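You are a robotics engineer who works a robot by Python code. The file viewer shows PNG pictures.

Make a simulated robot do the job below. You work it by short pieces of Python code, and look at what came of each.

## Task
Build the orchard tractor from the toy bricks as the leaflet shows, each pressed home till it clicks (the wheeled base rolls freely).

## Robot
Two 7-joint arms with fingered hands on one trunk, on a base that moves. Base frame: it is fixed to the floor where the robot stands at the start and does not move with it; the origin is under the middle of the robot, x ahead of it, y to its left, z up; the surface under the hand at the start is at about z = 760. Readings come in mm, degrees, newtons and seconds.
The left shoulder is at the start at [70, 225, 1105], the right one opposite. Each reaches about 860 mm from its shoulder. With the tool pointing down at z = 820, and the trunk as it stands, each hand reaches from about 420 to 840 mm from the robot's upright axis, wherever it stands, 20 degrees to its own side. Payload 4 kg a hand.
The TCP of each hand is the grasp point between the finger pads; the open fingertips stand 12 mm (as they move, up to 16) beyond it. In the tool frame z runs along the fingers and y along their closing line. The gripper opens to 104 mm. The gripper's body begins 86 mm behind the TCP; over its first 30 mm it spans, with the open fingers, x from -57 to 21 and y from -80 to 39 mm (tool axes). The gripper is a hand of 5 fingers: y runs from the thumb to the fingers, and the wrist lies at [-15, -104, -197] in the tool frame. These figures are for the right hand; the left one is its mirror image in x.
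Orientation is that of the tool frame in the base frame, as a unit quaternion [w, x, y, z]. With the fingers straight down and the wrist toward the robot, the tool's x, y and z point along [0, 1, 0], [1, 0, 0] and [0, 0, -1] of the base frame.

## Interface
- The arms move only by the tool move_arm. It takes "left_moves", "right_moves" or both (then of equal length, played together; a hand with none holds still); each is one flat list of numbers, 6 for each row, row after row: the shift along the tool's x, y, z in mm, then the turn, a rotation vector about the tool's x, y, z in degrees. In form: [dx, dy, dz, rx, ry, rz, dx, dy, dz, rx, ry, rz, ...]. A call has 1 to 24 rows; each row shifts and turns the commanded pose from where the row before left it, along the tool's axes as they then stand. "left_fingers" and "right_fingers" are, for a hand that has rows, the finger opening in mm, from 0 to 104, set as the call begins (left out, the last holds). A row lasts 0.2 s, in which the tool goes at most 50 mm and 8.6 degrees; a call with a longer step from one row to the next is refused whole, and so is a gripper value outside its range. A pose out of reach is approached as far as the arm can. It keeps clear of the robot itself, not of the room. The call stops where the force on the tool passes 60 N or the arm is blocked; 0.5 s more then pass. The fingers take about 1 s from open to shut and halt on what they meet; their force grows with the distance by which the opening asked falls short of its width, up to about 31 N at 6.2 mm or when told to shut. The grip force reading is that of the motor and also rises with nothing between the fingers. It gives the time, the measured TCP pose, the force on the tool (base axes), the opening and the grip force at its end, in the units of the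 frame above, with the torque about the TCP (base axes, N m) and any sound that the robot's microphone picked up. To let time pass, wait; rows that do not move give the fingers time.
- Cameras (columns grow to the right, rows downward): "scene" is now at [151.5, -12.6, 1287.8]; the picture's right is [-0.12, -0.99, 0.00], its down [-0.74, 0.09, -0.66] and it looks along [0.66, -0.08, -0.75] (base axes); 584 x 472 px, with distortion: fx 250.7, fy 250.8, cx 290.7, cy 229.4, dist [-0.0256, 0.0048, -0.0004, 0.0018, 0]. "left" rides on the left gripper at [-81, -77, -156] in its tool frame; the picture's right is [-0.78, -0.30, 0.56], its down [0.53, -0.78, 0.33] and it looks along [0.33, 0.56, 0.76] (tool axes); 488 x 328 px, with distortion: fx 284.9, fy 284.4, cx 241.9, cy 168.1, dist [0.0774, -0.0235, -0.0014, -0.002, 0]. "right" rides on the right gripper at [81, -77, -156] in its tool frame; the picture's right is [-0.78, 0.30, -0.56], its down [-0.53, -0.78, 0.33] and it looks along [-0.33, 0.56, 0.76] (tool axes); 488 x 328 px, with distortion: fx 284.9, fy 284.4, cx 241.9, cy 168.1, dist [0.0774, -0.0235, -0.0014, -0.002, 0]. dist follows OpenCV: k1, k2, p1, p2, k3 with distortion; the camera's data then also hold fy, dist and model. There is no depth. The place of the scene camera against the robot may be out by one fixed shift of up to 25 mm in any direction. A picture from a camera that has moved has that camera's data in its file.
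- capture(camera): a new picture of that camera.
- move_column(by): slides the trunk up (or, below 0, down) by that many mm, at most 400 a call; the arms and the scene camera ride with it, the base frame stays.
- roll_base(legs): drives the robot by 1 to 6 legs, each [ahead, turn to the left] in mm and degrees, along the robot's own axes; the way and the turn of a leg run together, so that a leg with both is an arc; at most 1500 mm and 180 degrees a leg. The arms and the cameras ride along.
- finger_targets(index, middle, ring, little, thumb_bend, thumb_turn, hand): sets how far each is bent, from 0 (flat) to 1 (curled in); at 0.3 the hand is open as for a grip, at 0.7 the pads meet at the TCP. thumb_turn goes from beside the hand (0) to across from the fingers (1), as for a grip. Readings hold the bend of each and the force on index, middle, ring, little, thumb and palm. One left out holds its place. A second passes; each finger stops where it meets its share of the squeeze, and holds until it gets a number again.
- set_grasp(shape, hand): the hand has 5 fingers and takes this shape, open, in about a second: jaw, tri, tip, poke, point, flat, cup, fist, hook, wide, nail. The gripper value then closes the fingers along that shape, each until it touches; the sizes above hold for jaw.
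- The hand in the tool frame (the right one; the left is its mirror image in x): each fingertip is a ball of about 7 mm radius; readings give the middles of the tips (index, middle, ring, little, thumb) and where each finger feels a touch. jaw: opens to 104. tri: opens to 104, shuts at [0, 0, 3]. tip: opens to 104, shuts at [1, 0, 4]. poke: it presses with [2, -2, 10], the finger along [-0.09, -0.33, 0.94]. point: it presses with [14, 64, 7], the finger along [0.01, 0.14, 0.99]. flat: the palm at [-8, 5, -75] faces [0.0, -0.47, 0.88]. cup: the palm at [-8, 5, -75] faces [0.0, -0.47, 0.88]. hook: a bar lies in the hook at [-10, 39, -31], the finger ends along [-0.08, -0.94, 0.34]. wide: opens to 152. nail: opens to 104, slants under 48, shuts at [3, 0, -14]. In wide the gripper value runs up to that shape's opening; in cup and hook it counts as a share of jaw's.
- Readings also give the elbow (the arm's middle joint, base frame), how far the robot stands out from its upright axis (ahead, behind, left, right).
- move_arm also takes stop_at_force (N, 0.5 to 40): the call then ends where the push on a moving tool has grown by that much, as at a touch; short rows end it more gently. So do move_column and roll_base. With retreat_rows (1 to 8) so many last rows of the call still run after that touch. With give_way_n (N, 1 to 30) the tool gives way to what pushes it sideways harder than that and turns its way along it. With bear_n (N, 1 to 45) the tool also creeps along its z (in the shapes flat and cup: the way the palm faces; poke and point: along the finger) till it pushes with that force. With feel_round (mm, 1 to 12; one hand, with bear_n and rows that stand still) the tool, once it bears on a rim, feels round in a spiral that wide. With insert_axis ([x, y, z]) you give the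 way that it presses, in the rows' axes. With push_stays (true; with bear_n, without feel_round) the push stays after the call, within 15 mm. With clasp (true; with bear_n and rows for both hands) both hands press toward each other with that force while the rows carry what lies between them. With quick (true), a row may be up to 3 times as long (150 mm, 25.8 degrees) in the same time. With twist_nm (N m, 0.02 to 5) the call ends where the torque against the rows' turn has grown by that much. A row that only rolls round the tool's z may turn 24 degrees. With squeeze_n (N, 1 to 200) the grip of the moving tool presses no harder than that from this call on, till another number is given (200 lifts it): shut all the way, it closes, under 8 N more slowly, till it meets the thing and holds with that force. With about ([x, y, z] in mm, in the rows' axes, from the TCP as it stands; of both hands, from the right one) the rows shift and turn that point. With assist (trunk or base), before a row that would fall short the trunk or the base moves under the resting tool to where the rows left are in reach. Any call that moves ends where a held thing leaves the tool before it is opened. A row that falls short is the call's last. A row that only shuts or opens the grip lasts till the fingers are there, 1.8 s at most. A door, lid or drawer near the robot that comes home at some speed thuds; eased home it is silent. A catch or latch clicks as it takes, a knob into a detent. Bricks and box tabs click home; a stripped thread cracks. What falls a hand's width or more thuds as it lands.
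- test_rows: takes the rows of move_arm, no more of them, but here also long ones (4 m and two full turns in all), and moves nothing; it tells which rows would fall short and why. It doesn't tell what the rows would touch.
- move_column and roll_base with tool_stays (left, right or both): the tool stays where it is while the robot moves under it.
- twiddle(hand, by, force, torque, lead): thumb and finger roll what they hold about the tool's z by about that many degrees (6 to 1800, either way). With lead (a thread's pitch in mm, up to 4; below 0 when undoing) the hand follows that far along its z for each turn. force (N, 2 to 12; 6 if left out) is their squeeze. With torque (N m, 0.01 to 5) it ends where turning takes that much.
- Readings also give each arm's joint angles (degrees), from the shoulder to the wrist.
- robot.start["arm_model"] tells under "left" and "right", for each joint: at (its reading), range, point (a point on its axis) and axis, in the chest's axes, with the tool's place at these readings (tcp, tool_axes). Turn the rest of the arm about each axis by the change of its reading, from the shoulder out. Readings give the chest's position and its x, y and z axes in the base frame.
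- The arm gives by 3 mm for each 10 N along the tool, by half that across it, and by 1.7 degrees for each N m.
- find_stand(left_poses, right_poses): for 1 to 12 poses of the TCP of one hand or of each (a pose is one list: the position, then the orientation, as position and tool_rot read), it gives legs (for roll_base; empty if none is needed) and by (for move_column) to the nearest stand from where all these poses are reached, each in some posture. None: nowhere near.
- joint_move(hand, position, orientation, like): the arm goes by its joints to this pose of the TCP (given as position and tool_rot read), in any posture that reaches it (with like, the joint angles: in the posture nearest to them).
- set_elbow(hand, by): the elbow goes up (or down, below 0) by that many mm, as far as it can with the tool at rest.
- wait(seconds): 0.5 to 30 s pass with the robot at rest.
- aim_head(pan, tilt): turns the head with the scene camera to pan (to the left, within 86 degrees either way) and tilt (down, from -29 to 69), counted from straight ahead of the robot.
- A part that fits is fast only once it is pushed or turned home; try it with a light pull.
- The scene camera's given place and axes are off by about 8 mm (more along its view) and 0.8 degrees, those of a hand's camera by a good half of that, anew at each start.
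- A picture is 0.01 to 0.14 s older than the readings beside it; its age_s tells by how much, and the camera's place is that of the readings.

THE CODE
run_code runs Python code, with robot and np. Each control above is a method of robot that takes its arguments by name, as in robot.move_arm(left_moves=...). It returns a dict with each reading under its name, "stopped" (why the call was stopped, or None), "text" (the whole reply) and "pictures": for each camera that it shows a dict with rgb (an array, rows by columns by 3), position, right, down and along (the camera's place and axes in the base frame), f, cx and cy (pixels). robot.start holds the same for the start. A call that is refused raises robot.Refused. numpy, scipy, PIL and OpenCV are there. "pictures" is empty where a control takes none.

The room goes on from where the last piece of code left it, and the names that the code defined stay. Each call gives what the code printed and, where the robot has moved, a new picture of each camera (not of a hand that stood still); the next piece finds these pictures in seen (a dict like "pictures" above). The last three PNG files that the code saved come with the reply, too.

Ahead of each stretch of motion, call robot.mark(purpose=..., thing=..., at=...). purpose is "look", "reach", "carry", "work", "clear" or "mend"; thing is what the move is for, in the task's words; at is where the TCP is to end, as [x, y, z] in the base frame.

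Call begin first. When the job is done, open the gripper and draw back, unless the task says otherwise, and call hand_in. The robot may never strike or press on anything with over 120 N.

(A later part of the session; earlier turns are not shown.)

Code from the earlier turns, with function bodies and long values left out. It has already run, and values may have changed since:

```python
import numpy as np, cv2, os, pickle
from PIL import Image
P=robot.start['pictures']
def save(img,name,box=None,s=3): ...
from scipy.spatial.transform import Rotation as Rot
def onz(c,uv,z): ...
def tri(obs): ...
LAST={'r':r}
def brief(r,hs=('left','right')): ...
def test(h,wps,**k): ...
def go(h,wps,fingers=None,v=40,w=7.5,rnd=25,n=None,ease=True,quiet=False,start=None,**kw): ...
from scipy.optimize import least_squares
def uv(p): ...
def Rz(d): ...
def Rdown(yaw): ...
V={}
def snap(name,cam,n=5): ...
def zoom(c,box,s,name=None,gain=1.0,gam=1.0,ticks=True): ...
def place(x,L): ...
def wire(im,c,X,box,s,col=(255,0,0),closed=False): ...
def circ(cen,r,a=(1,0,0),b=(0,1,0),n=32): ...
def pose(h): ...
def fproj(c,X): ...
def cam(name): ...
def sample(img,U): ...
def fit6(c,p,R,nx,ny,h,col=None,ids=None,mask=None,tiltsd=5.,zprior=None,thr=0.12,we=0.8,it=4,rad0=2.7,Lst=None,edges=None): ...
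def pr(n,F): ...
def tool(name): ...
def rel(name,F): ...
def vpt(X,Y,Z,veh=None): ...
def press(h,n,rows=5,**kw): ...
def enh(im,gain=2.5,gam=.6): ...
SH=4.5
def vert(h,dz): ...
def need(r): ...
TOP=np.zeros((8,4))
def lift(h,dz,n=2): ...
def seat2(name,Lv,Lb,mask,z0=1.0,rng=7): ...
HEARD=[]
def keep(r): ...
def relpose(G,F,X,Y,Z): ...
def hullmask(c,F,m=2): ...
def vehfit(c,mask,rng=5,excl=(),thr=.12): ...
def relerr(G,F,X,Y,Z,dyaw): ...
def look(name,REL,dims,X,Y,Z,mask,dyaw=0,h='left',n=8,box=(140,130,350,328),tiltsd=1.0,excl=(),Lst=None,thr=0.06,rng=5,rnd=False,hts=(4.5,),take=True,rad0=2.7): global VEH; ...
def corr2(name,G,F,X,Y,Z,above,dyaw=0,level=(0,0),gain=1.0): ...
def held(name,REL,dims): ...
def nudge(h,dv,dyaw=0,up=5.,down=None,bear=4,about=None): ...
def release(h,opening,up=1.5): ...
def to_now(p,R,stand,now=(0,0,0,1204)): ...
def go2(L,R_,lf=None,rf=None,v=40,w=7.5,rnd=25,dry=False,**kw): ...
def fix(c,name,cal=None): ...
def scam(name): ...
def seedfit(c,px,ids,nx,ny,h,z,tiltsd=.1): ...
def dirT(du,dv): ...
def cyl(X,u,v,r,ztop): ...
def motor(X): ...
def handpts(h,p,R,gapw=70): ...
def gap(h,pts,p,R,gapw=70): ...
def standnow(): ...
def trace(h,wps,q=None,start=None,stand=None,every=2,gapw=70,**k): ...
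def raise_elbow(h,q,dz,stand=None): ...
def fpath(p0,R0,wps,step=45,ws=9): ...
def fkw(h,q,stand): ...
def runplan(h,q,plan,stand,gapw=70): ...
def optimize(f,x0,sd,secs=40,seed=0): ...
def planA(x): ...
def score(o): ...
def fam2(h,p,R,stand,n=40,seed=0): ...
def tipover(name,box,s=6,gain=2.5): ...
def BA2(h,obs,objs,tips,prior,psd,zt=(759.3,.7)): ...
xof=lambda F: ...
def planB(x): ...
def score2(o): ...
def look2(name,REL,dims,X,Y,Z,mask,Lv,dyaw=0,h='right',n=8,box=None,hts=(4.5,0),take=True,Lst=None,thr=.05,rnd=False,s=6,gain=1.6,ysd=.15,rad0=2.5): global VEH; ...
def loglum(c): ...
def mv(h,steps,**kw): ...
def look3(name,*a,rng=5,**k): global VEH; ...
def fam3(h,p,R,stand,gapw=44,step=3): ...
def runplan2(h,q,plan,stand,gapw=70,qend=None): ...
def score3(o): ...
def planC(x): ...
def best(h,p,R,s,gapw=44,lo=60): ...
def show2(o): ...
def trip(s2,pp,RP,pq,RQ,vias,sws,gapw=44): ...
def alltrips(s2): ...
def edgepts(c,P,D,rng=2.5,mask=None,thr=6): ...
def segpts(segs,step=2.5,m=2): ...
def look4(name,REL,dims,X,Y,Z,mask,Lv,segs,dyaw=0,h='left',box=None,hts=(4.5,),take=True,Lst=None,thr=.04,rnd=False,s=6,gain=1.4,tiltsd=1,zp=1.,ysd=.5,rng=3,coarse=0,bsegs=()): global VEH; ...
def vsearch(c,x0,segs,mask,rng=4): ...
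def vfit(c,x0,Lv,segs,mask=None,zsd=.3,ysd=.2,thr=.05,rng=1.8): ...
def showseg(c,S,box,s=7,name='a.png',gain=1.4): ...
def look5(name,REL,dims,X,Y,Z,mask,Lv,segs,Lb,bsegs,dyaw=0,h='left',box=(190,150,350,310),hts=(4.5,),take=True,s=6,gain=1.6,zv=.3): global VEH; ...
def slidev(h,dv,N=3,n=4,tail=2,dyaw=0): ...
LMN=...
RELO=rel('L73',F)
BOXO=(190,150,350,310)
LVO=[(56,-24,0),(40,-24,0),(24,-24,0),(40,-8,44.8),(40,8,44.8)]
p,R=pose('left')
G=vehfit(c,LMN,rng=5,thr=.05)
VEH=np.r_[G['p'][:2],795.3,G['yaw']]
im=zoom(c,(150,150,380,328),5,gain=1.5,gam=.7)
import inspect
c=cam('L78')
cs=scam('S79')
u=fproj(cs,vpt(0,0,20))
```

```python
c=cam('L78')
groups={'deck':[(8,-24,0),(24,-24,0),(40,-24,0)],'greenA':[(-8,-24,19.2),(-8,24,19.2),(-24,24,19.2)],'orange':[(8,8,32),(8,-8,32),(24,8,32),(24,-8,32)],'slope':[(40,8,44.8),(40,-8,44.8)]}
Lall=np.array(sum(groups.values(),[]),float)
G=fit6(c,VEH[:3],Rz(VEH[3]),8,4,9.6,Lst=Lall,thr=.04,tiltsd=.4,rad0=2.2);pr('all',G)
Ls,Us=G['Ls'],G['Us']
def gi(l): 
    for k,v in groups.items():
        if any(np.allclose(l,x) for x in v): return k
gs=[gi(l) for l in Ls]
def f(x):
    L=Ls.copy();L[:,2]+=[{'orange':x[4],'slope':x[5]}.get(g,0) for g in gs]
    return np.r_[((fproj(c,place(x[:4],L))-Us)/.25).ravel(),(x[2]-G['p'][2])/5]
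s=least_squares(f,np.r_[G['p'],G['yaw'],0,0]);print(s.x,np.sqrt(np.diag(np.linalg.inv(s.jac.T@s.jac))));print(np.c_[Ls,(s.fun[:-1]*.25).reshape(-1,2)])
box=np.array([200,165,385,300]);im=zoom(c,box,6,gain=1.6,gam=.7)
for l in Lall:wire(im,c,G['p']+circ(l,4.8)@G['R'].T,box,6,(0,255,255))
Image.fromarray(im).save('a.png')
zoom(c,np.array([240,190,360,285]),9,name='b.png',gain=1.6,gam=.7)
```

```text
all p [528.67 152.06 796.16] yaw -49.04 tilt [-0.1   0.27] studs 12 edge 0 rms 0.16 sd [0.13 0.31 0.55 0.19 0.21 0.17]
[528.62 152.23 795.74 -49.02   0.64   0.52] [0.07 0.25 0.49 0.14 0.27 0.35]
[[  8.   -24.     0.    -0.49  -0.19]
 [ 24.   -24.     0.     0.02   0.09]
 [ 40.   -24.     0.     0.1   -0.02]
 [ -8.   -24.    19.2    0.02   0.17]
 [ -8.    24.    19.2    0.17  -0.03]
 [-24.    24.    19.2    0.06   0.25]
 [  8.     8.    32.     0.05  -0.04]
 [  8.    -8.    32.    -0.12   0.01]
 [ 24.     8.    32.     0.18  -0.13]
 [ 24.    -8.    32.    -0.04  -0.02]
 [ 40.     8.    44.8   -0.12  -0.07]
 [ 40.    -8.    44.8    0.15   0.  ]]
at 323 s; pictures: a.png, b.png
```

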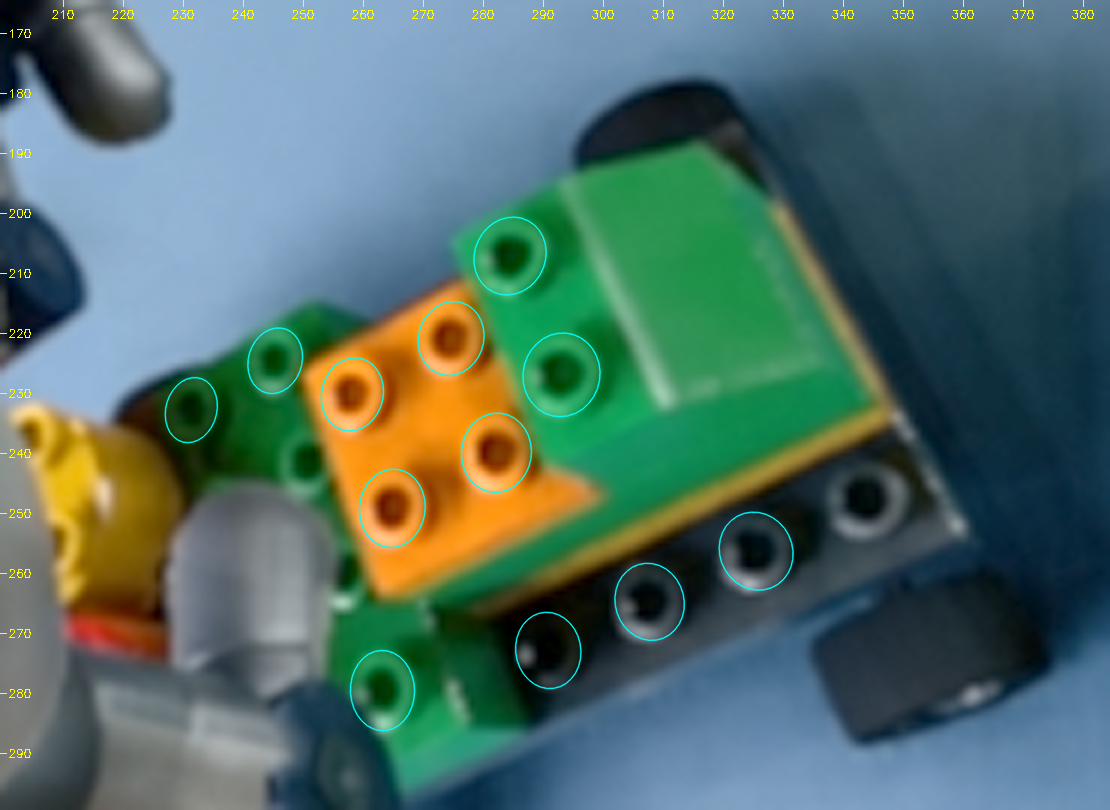

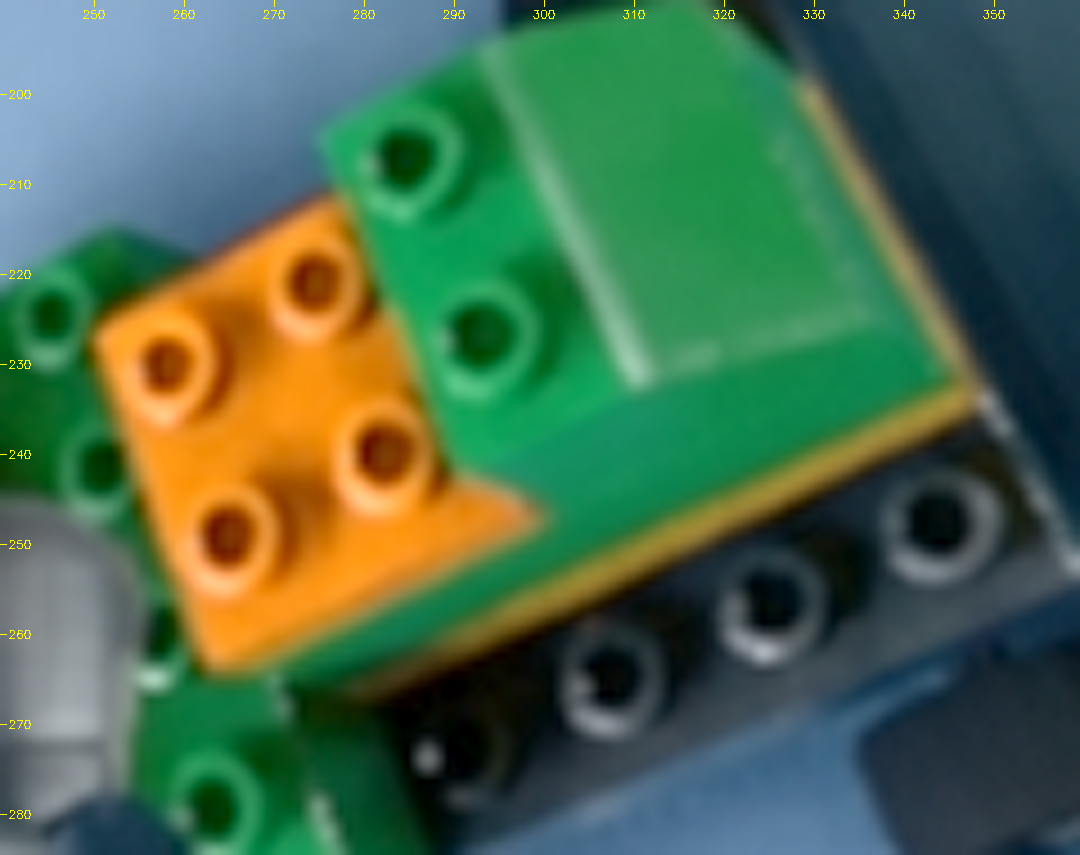

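```python
VEH=np.r_[528.62,152.23,VEH[2],-49.05]
pc=vpt(16,0,32);Rl=Rdown(41);print(pc)
tgt=pc+[0,0,6.2+4+7]-Rl@np.array([-1,0,0])
robot.mark(purpose='mend',thing='orange plate',at=[float(k) for k in tgt-[0,0,7]])
r=need(keep(robot.set_grasp(shape='tip',hand='left')));print(r['left_fingertips'],r['left_position'])
r=need(go('left',[(tgt,Rl)],fingers=0,n=6,squeeze_n=12));print(r['left_fingertips'])
snap('L80','left',n=6);c=cam('L80')
box=np.array([140,130,380,328]);im=zoom(c,box,5,gain=1.6,gam=.7)
p,R=tool('L80')
for k in (0,4):
    q=p+R@np.array(r['left_fingertips'][k]);u=fproj(c,q);cv2.circle(im,tuple(np.round((u-box[:2]+.5)*5).astype(int).tolist()),4,(255,0,0),-1);print('tip in veh',Rz(-VEH[3])@(q-VEH[:3]))
for l in Lall:wire(im,c,VEH[:3]+circ(l,4.8)@Rz(VEH[3]).T,box,5,(0,255,255))
Image.fromarray(im).save('a.png')
```

```text
[539.11 140.15 827.3 ]
[[0.0, 57.8, 2.4], [8.8, -3.7, -46.8], [24.8, -6.3, -56.2], [36.8, -7.9, -62.3], [-1.2, -57.8, 2.1]] [542.2, 142.9, 867.3]
t 325.9 stopped: None | base [233.4, -259.3, 30.6] chest z 1324.7
  left [537.8, 143.8, 844.6] [0.002, 0.417, 0.909, 0.001] F [-0.6, 0.4, -0.3] T [0.02, 0.0, 0.01] gap 56.2 grip 0.1 ff [0.0, 0.0, 0.0, 0.0, 0.0, 0.0] J [-3.2, 15.8, -19.4, 109.0, -6.7, -69.3, 35.5]
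  >> left joints allow a turn about the tool's z of: [230.0, -50.0]
[[0.0, 32.2, 4.7], [8.8, -3.7, -46.8], [24.8, -6.3, -56.2], [36.8, -7.9, -62.3], [0.0, -38.4, 3.4]]
tip in veh [12.63 32.86 44.49]
tip in veh [ 12.31 -37.74  45.65]
at 327 s; pictures: scene, left, a.png
```

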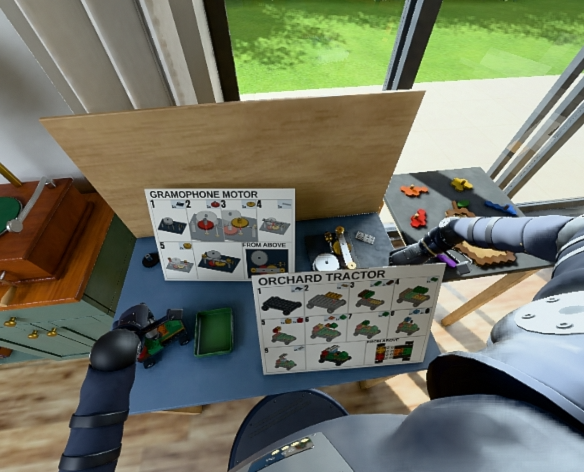

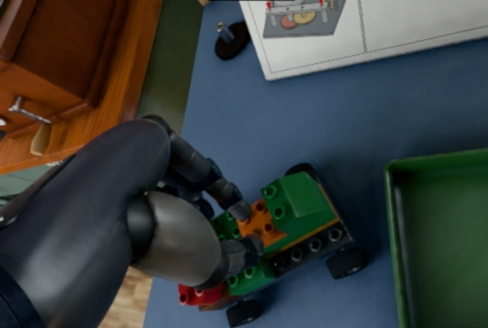

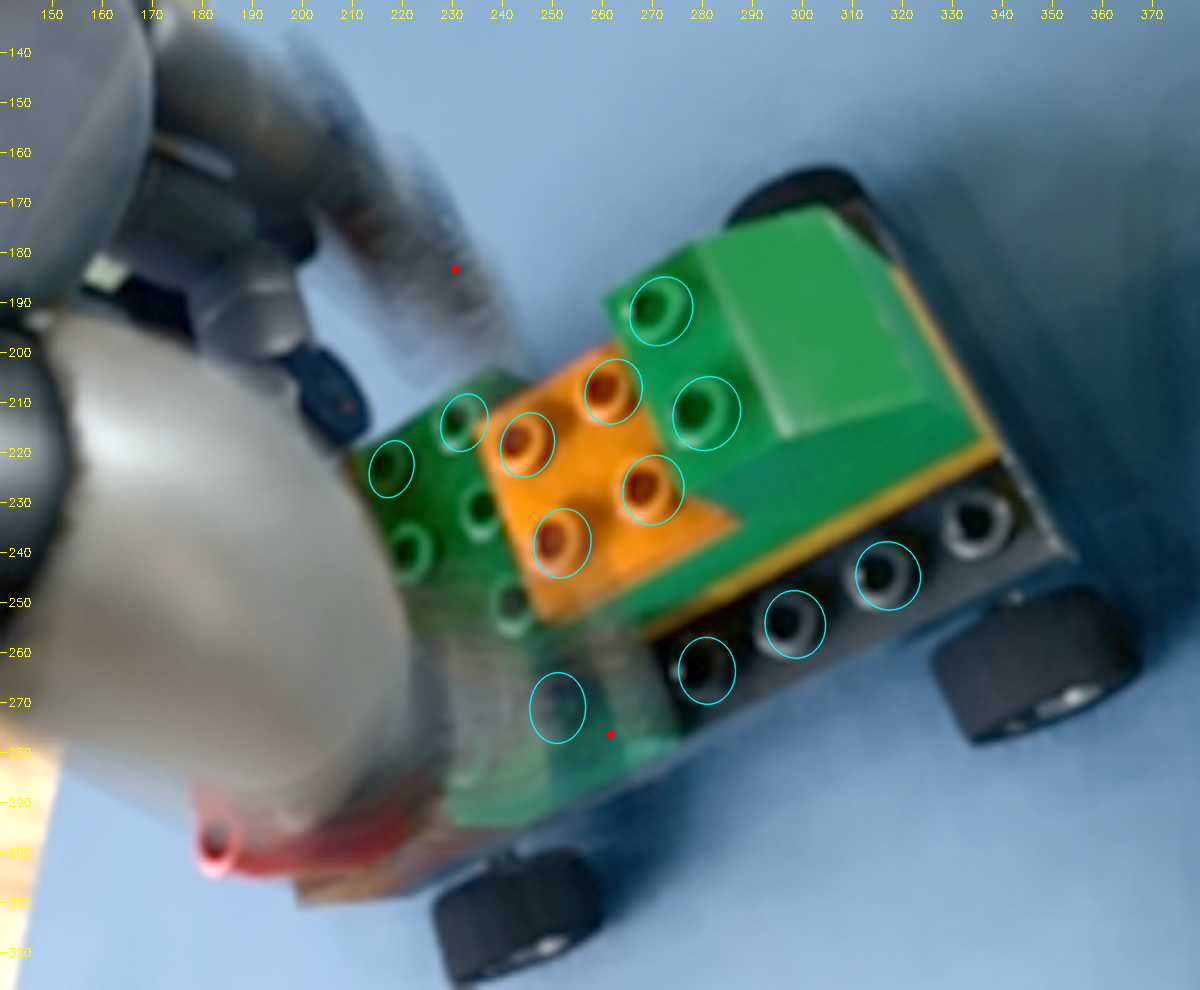

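```python
snap('L81','left',n=6);c=cam('L81')
Lf=np.array([(24,-24,0),(40,-24,0),(56,-24,0),(8,-24,0),(40,8,44.8),(40,-8,44.8),(24,-8,32),(24,8,32),(-8,-24,19.2)],float)
G=fit6(c,VEH[:3],Rz(VEH[3]),8,4,9.6,Lst=Lf,thr=.06,tiltsd=.3,rad0=2.5,zprior=(795.5,1));pr('veh',G)
p,R=tool('L81');tip=p+R@np.array([-1,0,4]);e=G['R'].T@(tip-G['p']);print('tip centre in veh',e)
box=np.array([140,130,380,328]);im=zoom(c,box,5,gain=1.6,gam=.7)
for k in ([0,7.5,4],[0,-7.5,4]):
    u=fproj(c,p+R@np.array(k));cv2.circle(im,tuple(np.round((u-box[:2]+.5)*5).astype(int).tolist()),4,(255,0,0),-1)
for l in Lf:wire(im,c,G['p']+circ(l,4.8)@G['R'].T,box,5,(0,255,255))
Image.fromarray(im).save('a.png')
```

```text
veh p [528.29 153.1  796.74] yaw -48.81 tilt [0.03 0.13] studs 9 edge 0 rms 0.23 sd [0.2  0.28 0.63 0.24 0.2  0.27]
tip centre in veh [14.42  0.19 43.67]
at 327 s; pictures: a.png
```

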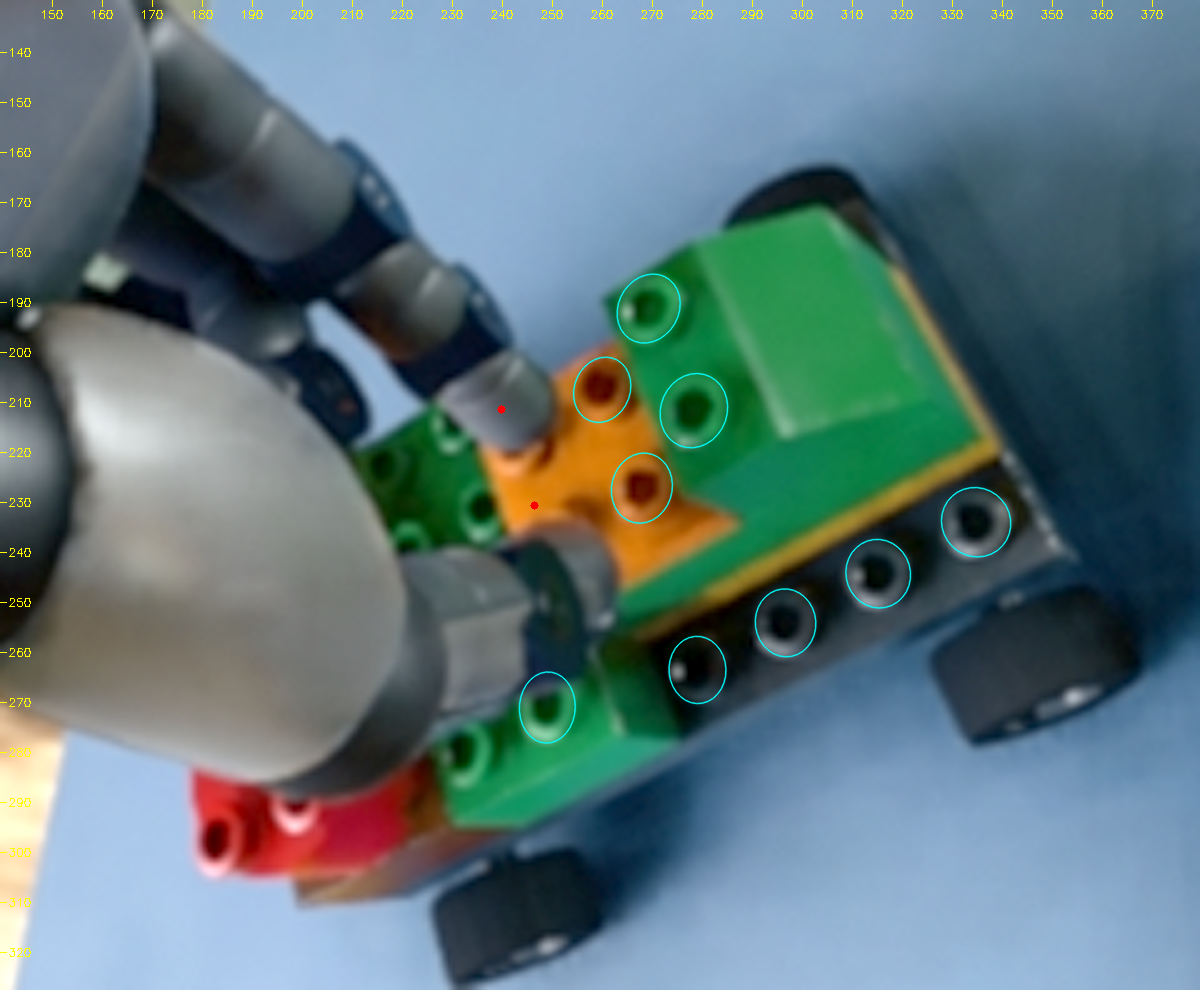

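```python
r=mv('left',[(.8,0,-1),(.8,0,-1),(0,0,0)]);print(r['left_fingertips'],r['left_finger_gap'],r['left_gripper_force'])
```

```text
moved [ 2.96 -1.27 -2.91] F [0.3, -0.2, 0.7] thumb [0.5, -6.9, 3.1]
[[-3.4, 1.0, 2.8], [9.2, -2.9, -50.3], [25.4, -6.6, -60.3], [35.1, -7.5, -65.5], [0.5, -6.9, 3.1]] 0.0 12.1
at 329 s; pictures: scene, left
```

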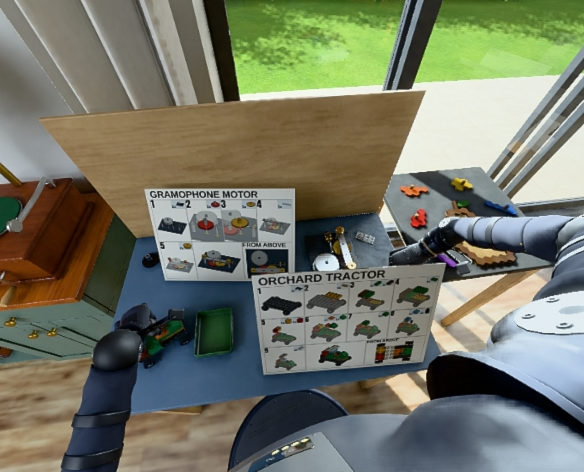

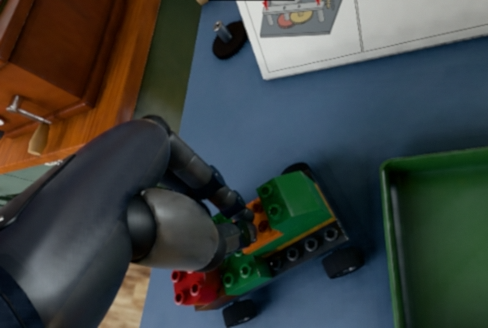

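```python
r=slidev('left',(-1.0,3.0),N=2,n=2,tail=2);print(r['left_position'],r['left_fingertips'])
r=need(press('left',20,rows=7))
snap('L82','left',n=6);c=cam('L82');zoom(c,np.array([140,130,380,328]),5,name='a.png',gain=1.6,gam=.7)
```

```text
moved [-0.69  2.71 -1.77] F [0.3, -0.6, 1.8] T [0.02, -0.02, 0.0] thumb [1.4, -4.7, 3.1]
[539.9, 143.0, 840.4] [[-4.5, 1.8, 4.3], [9.2, -4.5, -52.9], [25.4, -6.6, -60.3], [35.1, -7.5, -65.5], [1.4, -4.7, 3.1]]
!!! 331.8 heard: click
t 331.8 stopped: None | base [233.4, -259.3, 30.6] chest z 1324.6
  left [542.4, 143.1, 839.2] [0.008, 0.418, 0.908, 0.007] F [0.6, 1.5, 18.5] T [-0.04, -0.13, 0.0] gap 0.0 grip 11.9 ff [30.7, 0.0, 0.1, 0.0, 0.0, 0.1] J [-3.0, 15.4, -19.4, 107.3, -7.5, -67.0, 35.9]
  >> left joints allow a turn about the tool's z of: [230.0, -50.0]
  >> heard: click
[[-2.2, 1.1, 3.0], [9.2, -2.7, -58.0], [25.4, -4.4, -64.2], [37.4, -5.7, -70.0], [3.8, -6.6, 2.0]] [[-3.1, 1.1, 8.2], None, None, None, None]
at 332 s; pictures: scene, left, a.png
```

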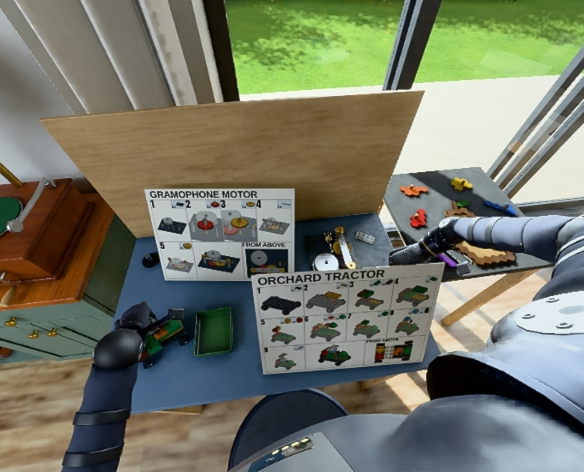

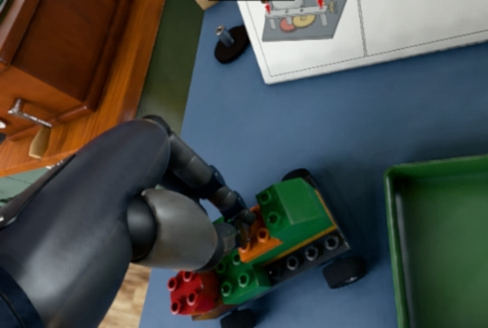

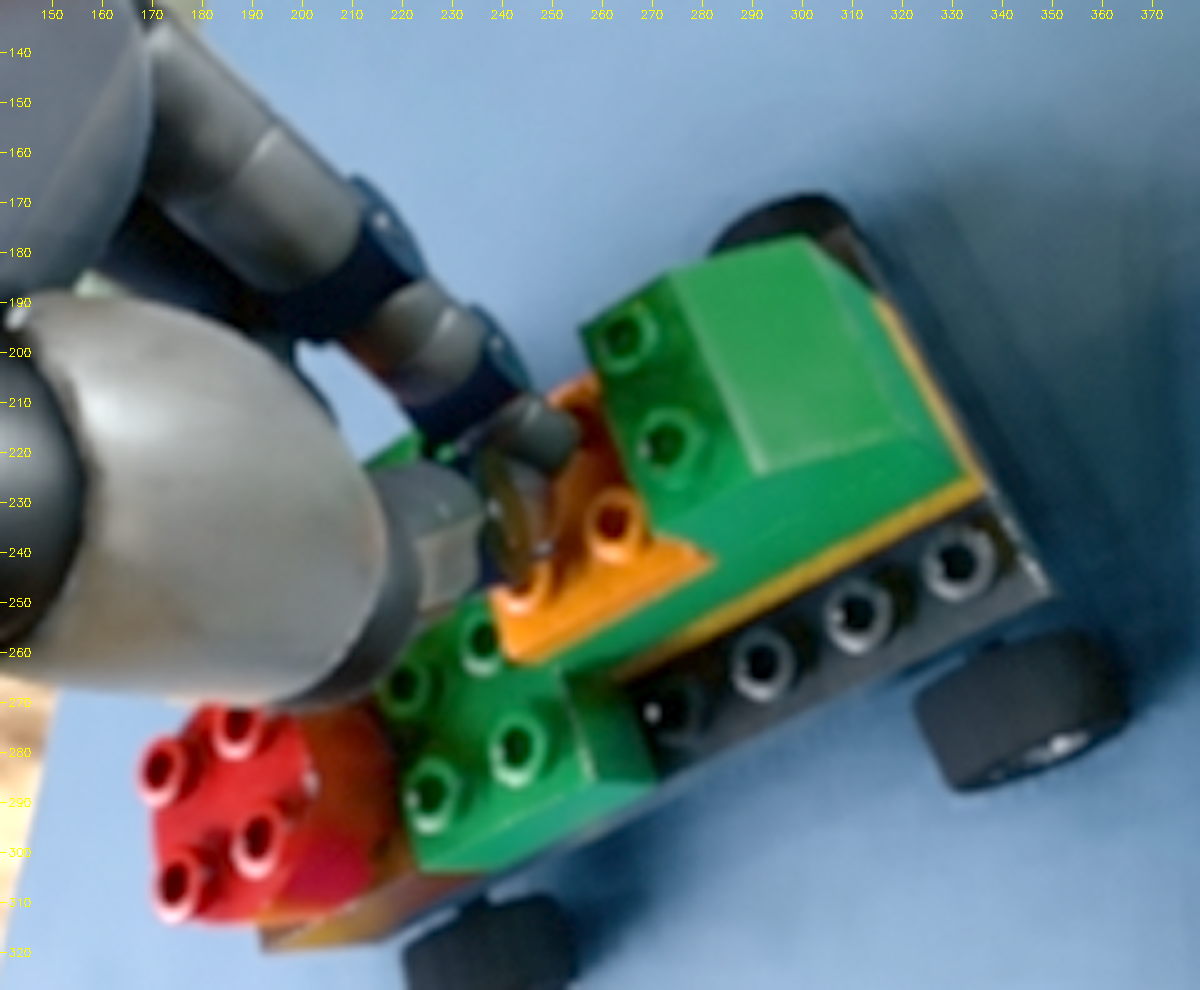

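```python
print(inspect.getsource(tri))
P=tri([cam('R26'),cam('R14')],[(97,76.5),(201,107.5)]);print(P)
print([k for k in V if V[k][1]=='scene'])
cs=scam('S79');zoom(cs,np.array([0,170,200,400]),4,name='a.png',gain=1.3,gam=.8)
zoom(cam('R26'),np.array([0,0,200,160]),5,name='b.png',gain=1.5,gam=.7)
zoom(cam('R14'),np.array([100,20,300,180]),5,name='c.png',gain=1.5,gam=.7)
```

```text
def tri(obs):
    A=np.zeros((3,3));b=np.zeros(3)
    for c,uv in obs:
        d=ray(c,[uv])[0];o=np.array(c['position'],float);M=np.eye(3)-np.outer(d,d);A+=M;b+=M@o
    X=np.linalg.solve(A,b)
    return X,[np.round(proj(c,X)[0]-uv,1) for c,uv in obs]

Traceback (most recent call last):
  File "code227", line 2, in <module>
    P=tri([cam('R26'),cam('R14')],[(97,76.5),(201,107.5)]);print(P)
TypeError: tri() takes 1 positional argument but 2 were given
at 332 s; pictures: none, as the robot has not moved
```

```python
P=tri([(cam('R26'),(97,76.5)),(cam('R14'),(201,107.5))]);print(P, onz(cam('R26'),[(97,76.5)],783.7),onz(cam('R14'),[(201,107.5)],783.7))
print([k for k in V if V[k][1]=='scene'])
cs=scam('S79');zoom(cs,np.array([0,170,200,400]),4,name='a.png',gain=1.3,gam=.8)
zoom(cam('R26'),np.array([0,0,200,160]),5,name='b.png',gain=1.5,gam=.7)
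zoom(cam('R14'),np.array([100,20,300,180]),5,name='c.png',gain=1.5,gam=.7)
```

```text
(array([527.65, 288.31, 782.36]), [array([-0. ,  0.2]), array([ 0.1, -0.2])]) [[527.37 287.43 783.7 ]] [[526.33 287.54 783.7 ]]
['S0', 'S1', 'S2', 'S3', 'S4', 'S5', 'S6', 'S7', 'S8', 'S79']
at 332 s; pictures: a.png, b.png, c.png
```

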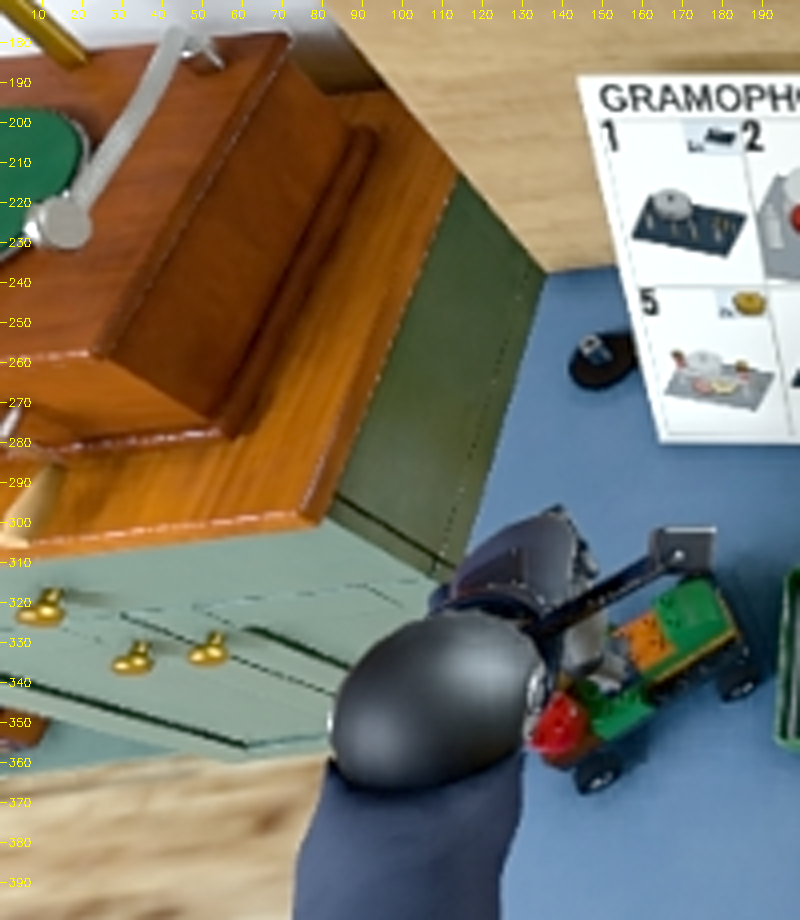

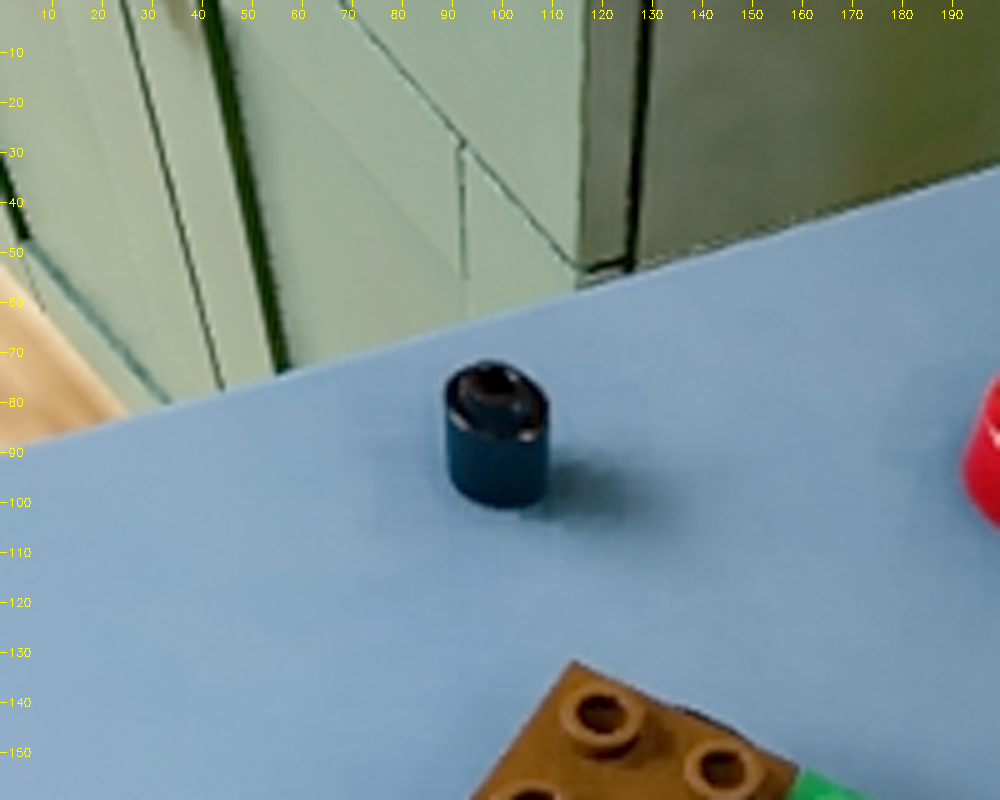

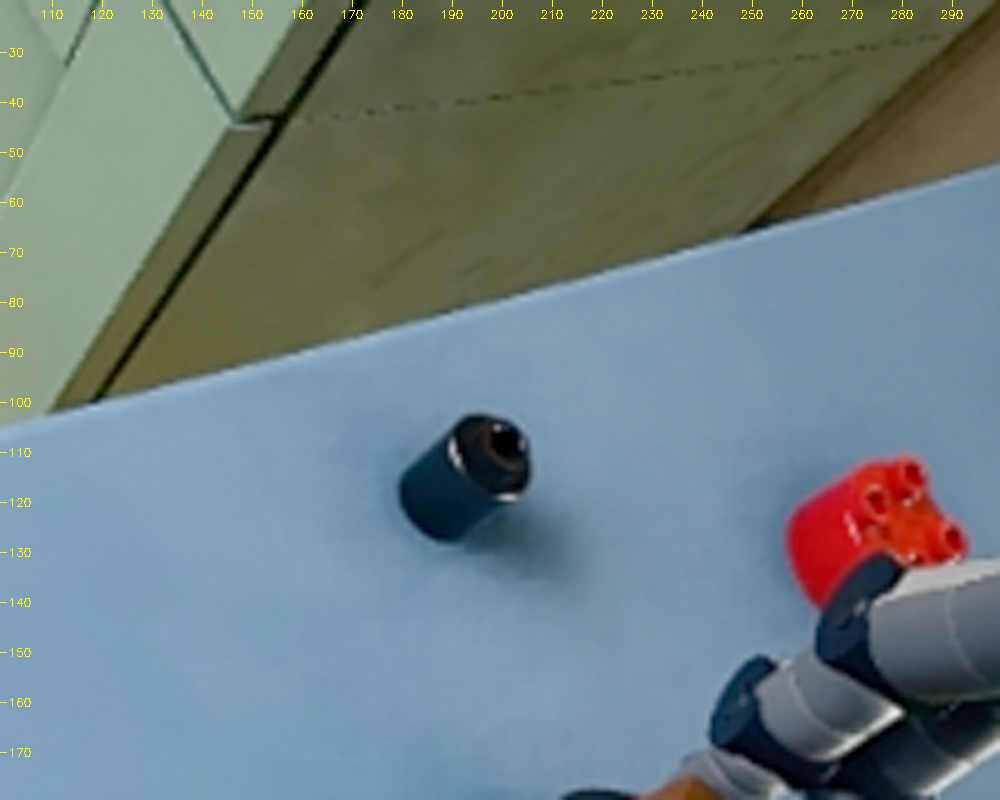

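```python
Pc=tri([(cam('R26'),(116,54)),(cam('R14'),(147,44))]);print(Pc,uv(Pc[0]))
for z in (850,900,950,1000):q=onz(cs,[(78.5,299)],z)[0];print(z,q,uv(q))
print('black uv',uv(P[0]))
BK=np.array([527.6,288.2,783.7])
p0,R0=pose('left');print(p0)
wl=[(p0+[0,0,38],Rdown(41)),(np.array([530,255,872.]),Rdown(41)),(np.array([BK[0],BK[1],812.]),Rdown(41))]
test('left',wl)
```

```text
(array([627.89, 480.29, 597.86]), [array([-0.1,  0.7]), array([ 0.3, -0.6])]) [-138.6   336.78  597.86]
850 [590.35 394.14 850.  ] [-62.98 281.01 850.  ]
900 [574.65 347.04 900.  ] [-20.55 255.23 900.  ]
950 [558.95 299.93 950.  ] [ 21.88 229.44 950.  ]
1000 [ 543.25  252.83 1000.  ] [  64.31  203.65 1000.  ]
black uv [ 26.24 196.33 782.36]
[542.11 143.13 839.2 ]
every row is in reach
left fingertips at the last pose, as now bent (base frame): [[526.0, 288.0, 798.0], [517.0, 294.0, 859.0], [505.0, 305.0, 867.0], [496.0, 313.0, 872.0], [517.0, 288.0, 799.0]]
at 332 s; pictures: scene
```

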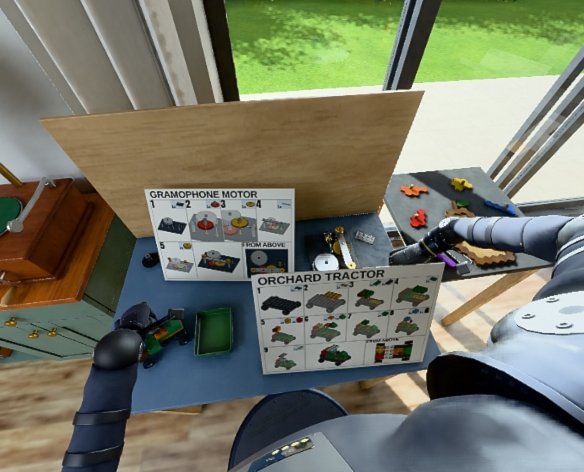

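```python
robot.mark(purpose='reach',thing='black 1x1 round brick',at=[527.6,288.2,778.])
r=need(keep(robot.move_arm(left_moves=vert('left',12)+vert('left',20))));brief(r,('left',))
p0,R0=pose('left')
wl=[(np.array([536,200,876.]),Rdown(41)),(np.array([529,275,860.]),Rdown(41)),(np.array([BK[0],BK[1],810.]),Rdown(41))]
r=need(go('left',wl,fingers=32,v=30));print(r['left_fingertips'])
snap('L83','left',n=6);c=cam('L83');print(fproj(c,BK));zoom(c,np.array([180,160,340,300]),7,name='a.png',gain=1.6,gam=.7)
```

```text
t 332.8 stopped: None | base [233.4, -259.3, 30.6] chest z 1325.4
  left [540.7, 144.4, 860.0] [-0.001, 0.418, 0.909, 0.003] F [-0.3, -0.3, -0.3] T [0.0, 0.02, -0.01] gap 0.0 grip 12.1 ff [0.0, 0.1, 0.0, 0.0, 0.1, 0.0] J [-2.4, 15.6, -19.1, 111.1, -6.6, -72.1, 34.6]
  >> left joints allow a turn about the tool's z of: [240.0, -50.0]
t 334.7 stopped: None | base [233.4, -259.3, 30.6] chest z 1325.5
  left [526.3, 286.7, 812.8] [0.001, 0.413, 0.911, 0.0] F [-0.1, -0.4, -0.2] T [-0.01, 0.0, 0.0] gap 29.2 grip 0.0 ff [0.1, 0.0, 0.0, 0.0, 0.0, 0.0] J [4.5, 24.5, -9.8, 90.0, 11.1, -55.7, 23.8]
  >> left joints allow a turn about the tool's z of: [130.0, -150.0]
[[0.5, 23.8, 3.8], [7.8, -4.2, -47.1], [24.9, -7.0, -55.5], [36.4, -7.8, -62.1], [0.8, -24.3, 2.1]]
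[259.58 225.86]
at 335 s; pictures: scene, left, a.png
```

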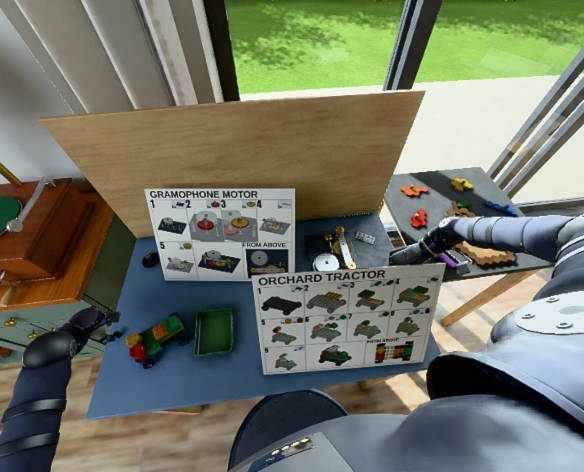

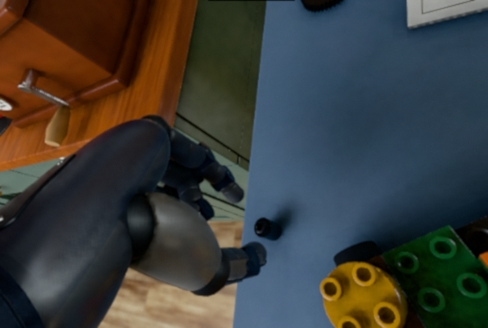

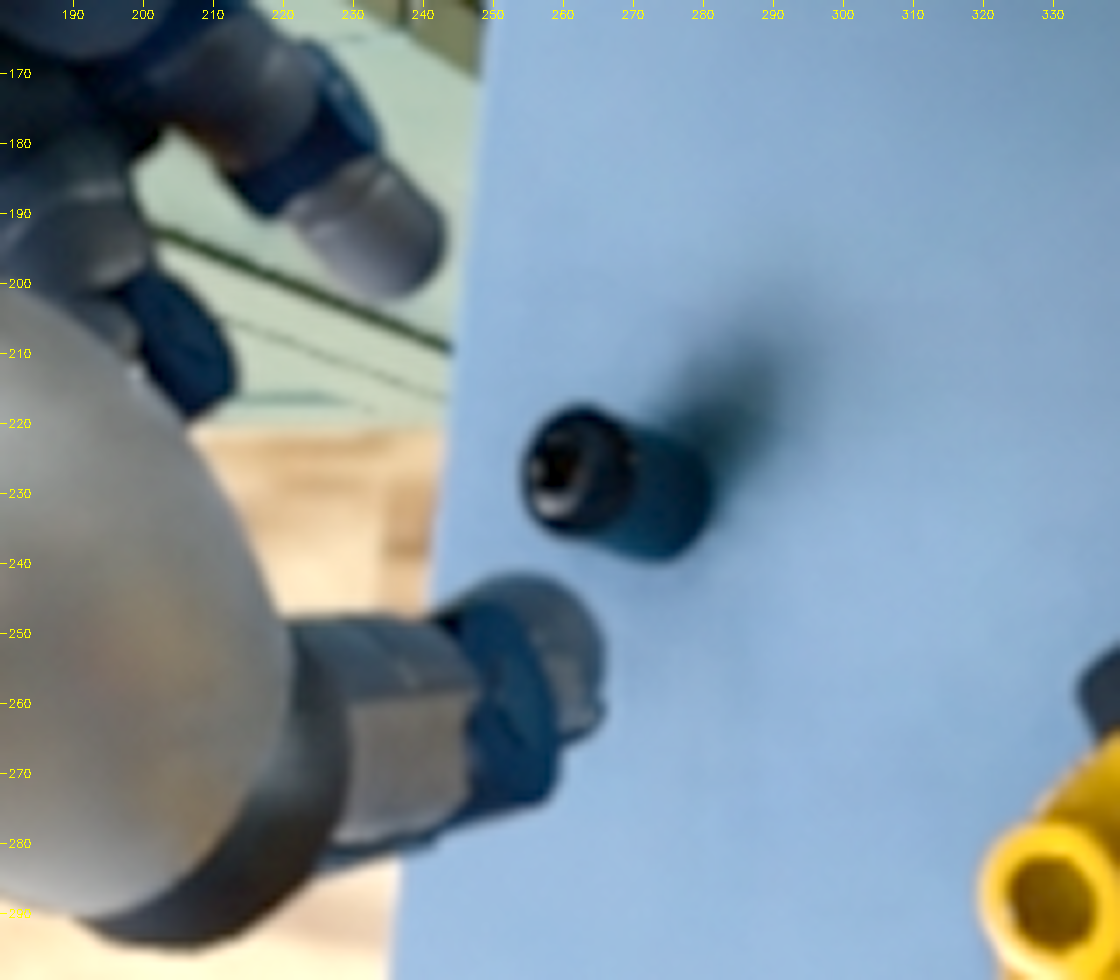

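```python
def cylpts(r=7.85,h=19.2,n=72):
    a=np.linspace(0,2*np.pi,n,endpoint=False);C=np.c_[np.cos(a),np.sin(a),0*a]
    return np.r_[C*4.8,C*r+[0,0,-SH],C*r+[0,0,-SH-h]]
def hullpts(c,p,R,r=7.85):
    M=cylpts(r);U=fproj(c,p+M@R.T);hi=cv2.convexHull(U.astype(np.float32),returnPoints=False).ravel();P=[];N=[];cen=U[hi].mean(0)
    for i,j in zip(hi,np.roll(hi,-1)):
        d=U[j]-U[i];L=np.linalg.norm(d);n=np.array([d[1],-d[0]])/L
        if n@(U[i]-cen)<0:n=-n
        k=max(1,int(round(L/.8)))
        for t in (np.arange(k)+.5)/k:P.append(M[i]*(1-t)+M[j]*t);N.append(n)
    return np.array(P),np.array(N)
def cylfit(c,p,R,mask=None,zsd=.3,tiltsd=.1,r=7.85,fitr=False,rng=3,box=None,name='a.png',thr=.08):
    G=cv2.GaussianBlur(np.asarray(c['rgb'],np.float32).mean(2),(0,0),.5);G=(G/255)**1.0;p0=np.array(p,float);p=p0.copy();R0=R.copy()
    for k in range(4):
        P,N=hullpts(c,p,R,r);U=fproj(c,p+P@R.T);w=rng if k==0 else 1.6;t=np.arange(-w,w+.01,.1)
        g=lambda tt:sample(G,U[:,None]+N[:,None]*tt[None,:,None]);hi,lo=g(t+.7),g(t-.7);D=hi-lo;i=D.argmax(1);ii=np.arange(len(U));con=D[ii,i]/(hi[ii,i]+.02)
        ok=(i>0)&(i<len(t)-1)&(con>thr);Q=U+N*t[i][:,None]
        if mask is not None:ok&=~mask(Q)
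        P,N,Q=P[ok],N[ok],Q[ok];rad=np.hypot(P[:,0],P[:,1])>6
        def f(x):
            Rr=Rot.from_rotvec(np.radians([x[3],x[4],0])).as_matrix()@R;PP=P.copy();PP[rad,:2]*=1+x[5]/r
            return np.r_[((fproj(c,p+x[:3]+PP@Rr.T)-Q)*N).sum(1)/.6,(p[2]+x[2]-p0[2])/zsd,np.degrees(Rr[:2,2]-R0[:2,2])/tiltsd,x[5]/(2 if fitr else .001),x[:2]/30]
        s=least_squares(f,np.zeros(6),loss='soft_l1');p=p+s.x[:3];R=Rot.from_rotvec(np.radians([s.x[3],s.x[4],0])).as_matrix()@R;r+=s.x[5]
    sd=np.sqrt(np.diag(np.linalg.inv(s.jac.T@s.jac)));rms=np.sqrt(np.mean(s.fun[:len(P)]**2))*.6
    print('cyl p',p,'tilt',np.degrees(R[:2,2]),'r %.2f'%r,'n',len(P),'rms %.2f'%rms,'sd',sd)
    if box is not None:
        box=np.array(box);S=int(1100/(box[2]-box[0]));im=zoom(c,box,S,gain=2.,gam=.6);M=cylpts(r)
        for j in range(3):wire(im,c,p+np.r_[M[72*j:72*j+72],M[72*j:72*j+1]]@R.T,box,S,(255,0,0))
        for u in Q:cv2.circle(im,tuple(np.round((u-box[:2]+.5)*S).astype(int).tolist()),2,(0,255,0),-1)
        Image.fromarray(im).save(name)
    return dict(p=p,R=R,r=r,dims=(1,1,19.2),yaw=np.degrees(np.arctan2(R[1,0],R[0,0])),Q=Q)
c=cam('L83');q=onz(c,[(259,227)],783.7)[0];print(q)
FB=cylfit(c,q,Rz(-49),fitr=True,box=(235,200,305,255));print(rel('L83',FB)[0])
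FB2=cylfit(c,q,Rz(-49),zsd=5,tiltsd=5,r=7.9);print(rel('L83',FB2)[0])
for nme,px,b in (('R26',(97,76.5),(70,60,130,110)),('R14',(201,107.5),(165,90,225,140))):cylfit(cam(nme),onz(cam(nme),[px],783.7)[0],np.eye(3),fitr=True)
```

```text
[526.67 288.42 783.7 ]
cyl p [527.53 288.64 783.66] tilt [-0.02 -0.01] r 7.37 n 106 rms 0.26 sd [0.07 0.21 0.3  0.1  0.1  0.06]
[ 1.13  1.57 28.83]
cyl p [527.89 297.28 770.4 ] tilt [-0.34  3.2 ] r 7.90 n 106 rms 0.26 sd [0.17 1.45 1.97 1.52 0.57 0.  ]
[ 7.44  7.51 42.07]
cyl p [528.93 287.86 783.47] tilt [-0.01 -0.05] r 7.44 n 119 rms 0.31 sd [0.15 0.36 0.42 0.12 0.1  0.06]
cyl p [526.1  287.25 783.45] tilt [-0.03 -0.02] r 7.20 n 117 rms 0.39 sd [0.38 0.2  0.44 0.1  0.11 0.07]
at 335 s; pictures: a.png
```

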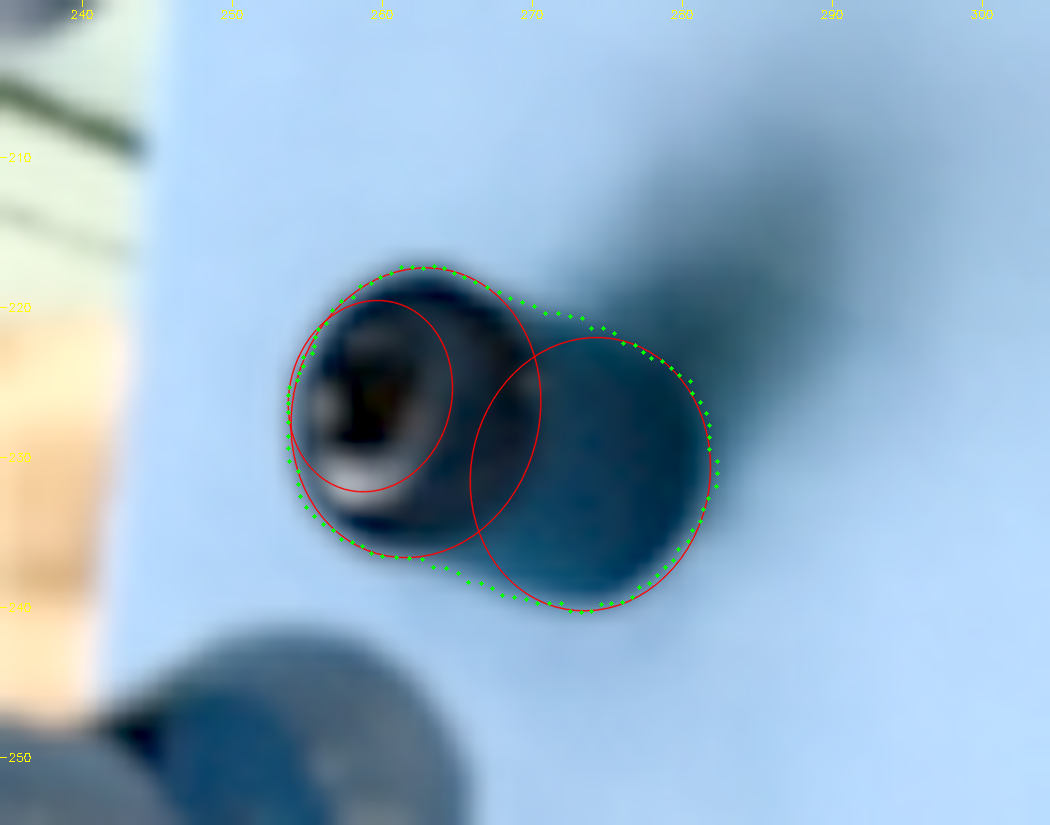

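```python
p,R=tool('L83');Rt=Rdown(41);tg=FB['p']-Rt@np.array([0.4,-0.6,-6.5]);print(tg)
r=need(go('left',[(tg,Rt)],n=4));print(r['left_fingertips'])
snap('L84','left',n=6);c=cam('L84')
FB=cylfit(c,FB['p'],Rz(-49),r=7.4,box=(205,185,295,265),mask=lambda Q:Q[:,1]>238);print(rel('L84',FB)[0])
```

```text
[528.25 288.73 777.16]
t 335.9 stopped: None | base [233.4, -259.3, 30.6] chest z 1325.5
  left [530.7, 289.6, 776.7] [0.002, 0.413, 0.911, 0.001] F [-0.2, -1.0, -0.2] T [-0.01, 0.02, 0.02] gap 29.2 grip 0.0 ff [0.0, 0.0, 0.0, 0.0, 0.1, 0.1] J [5.5, 22.7, -10.8, 82.3, 9.8, -49.2, 23.2]
  >> left joints allow a turn about the tool's z of: [110.0, -130.0]
[[0.5, 23.8, 3.8], [7.8, -4.2, -47.1], [24.9, -7.0, -55.5], [36.4, -7.8, -62.1], [0.8, -24.3, 2.1]]
cyl p [528.42 288.6  781.83] tilt [-0.03 -0.05] r 7.40 n 120 rms 0.31 sd [0.06 0.53 0.74 0.12 0.1  0.  ]
[ 1.1  -1.93 -5.99]
at 336 s; pictures: scene, left, a.png
```

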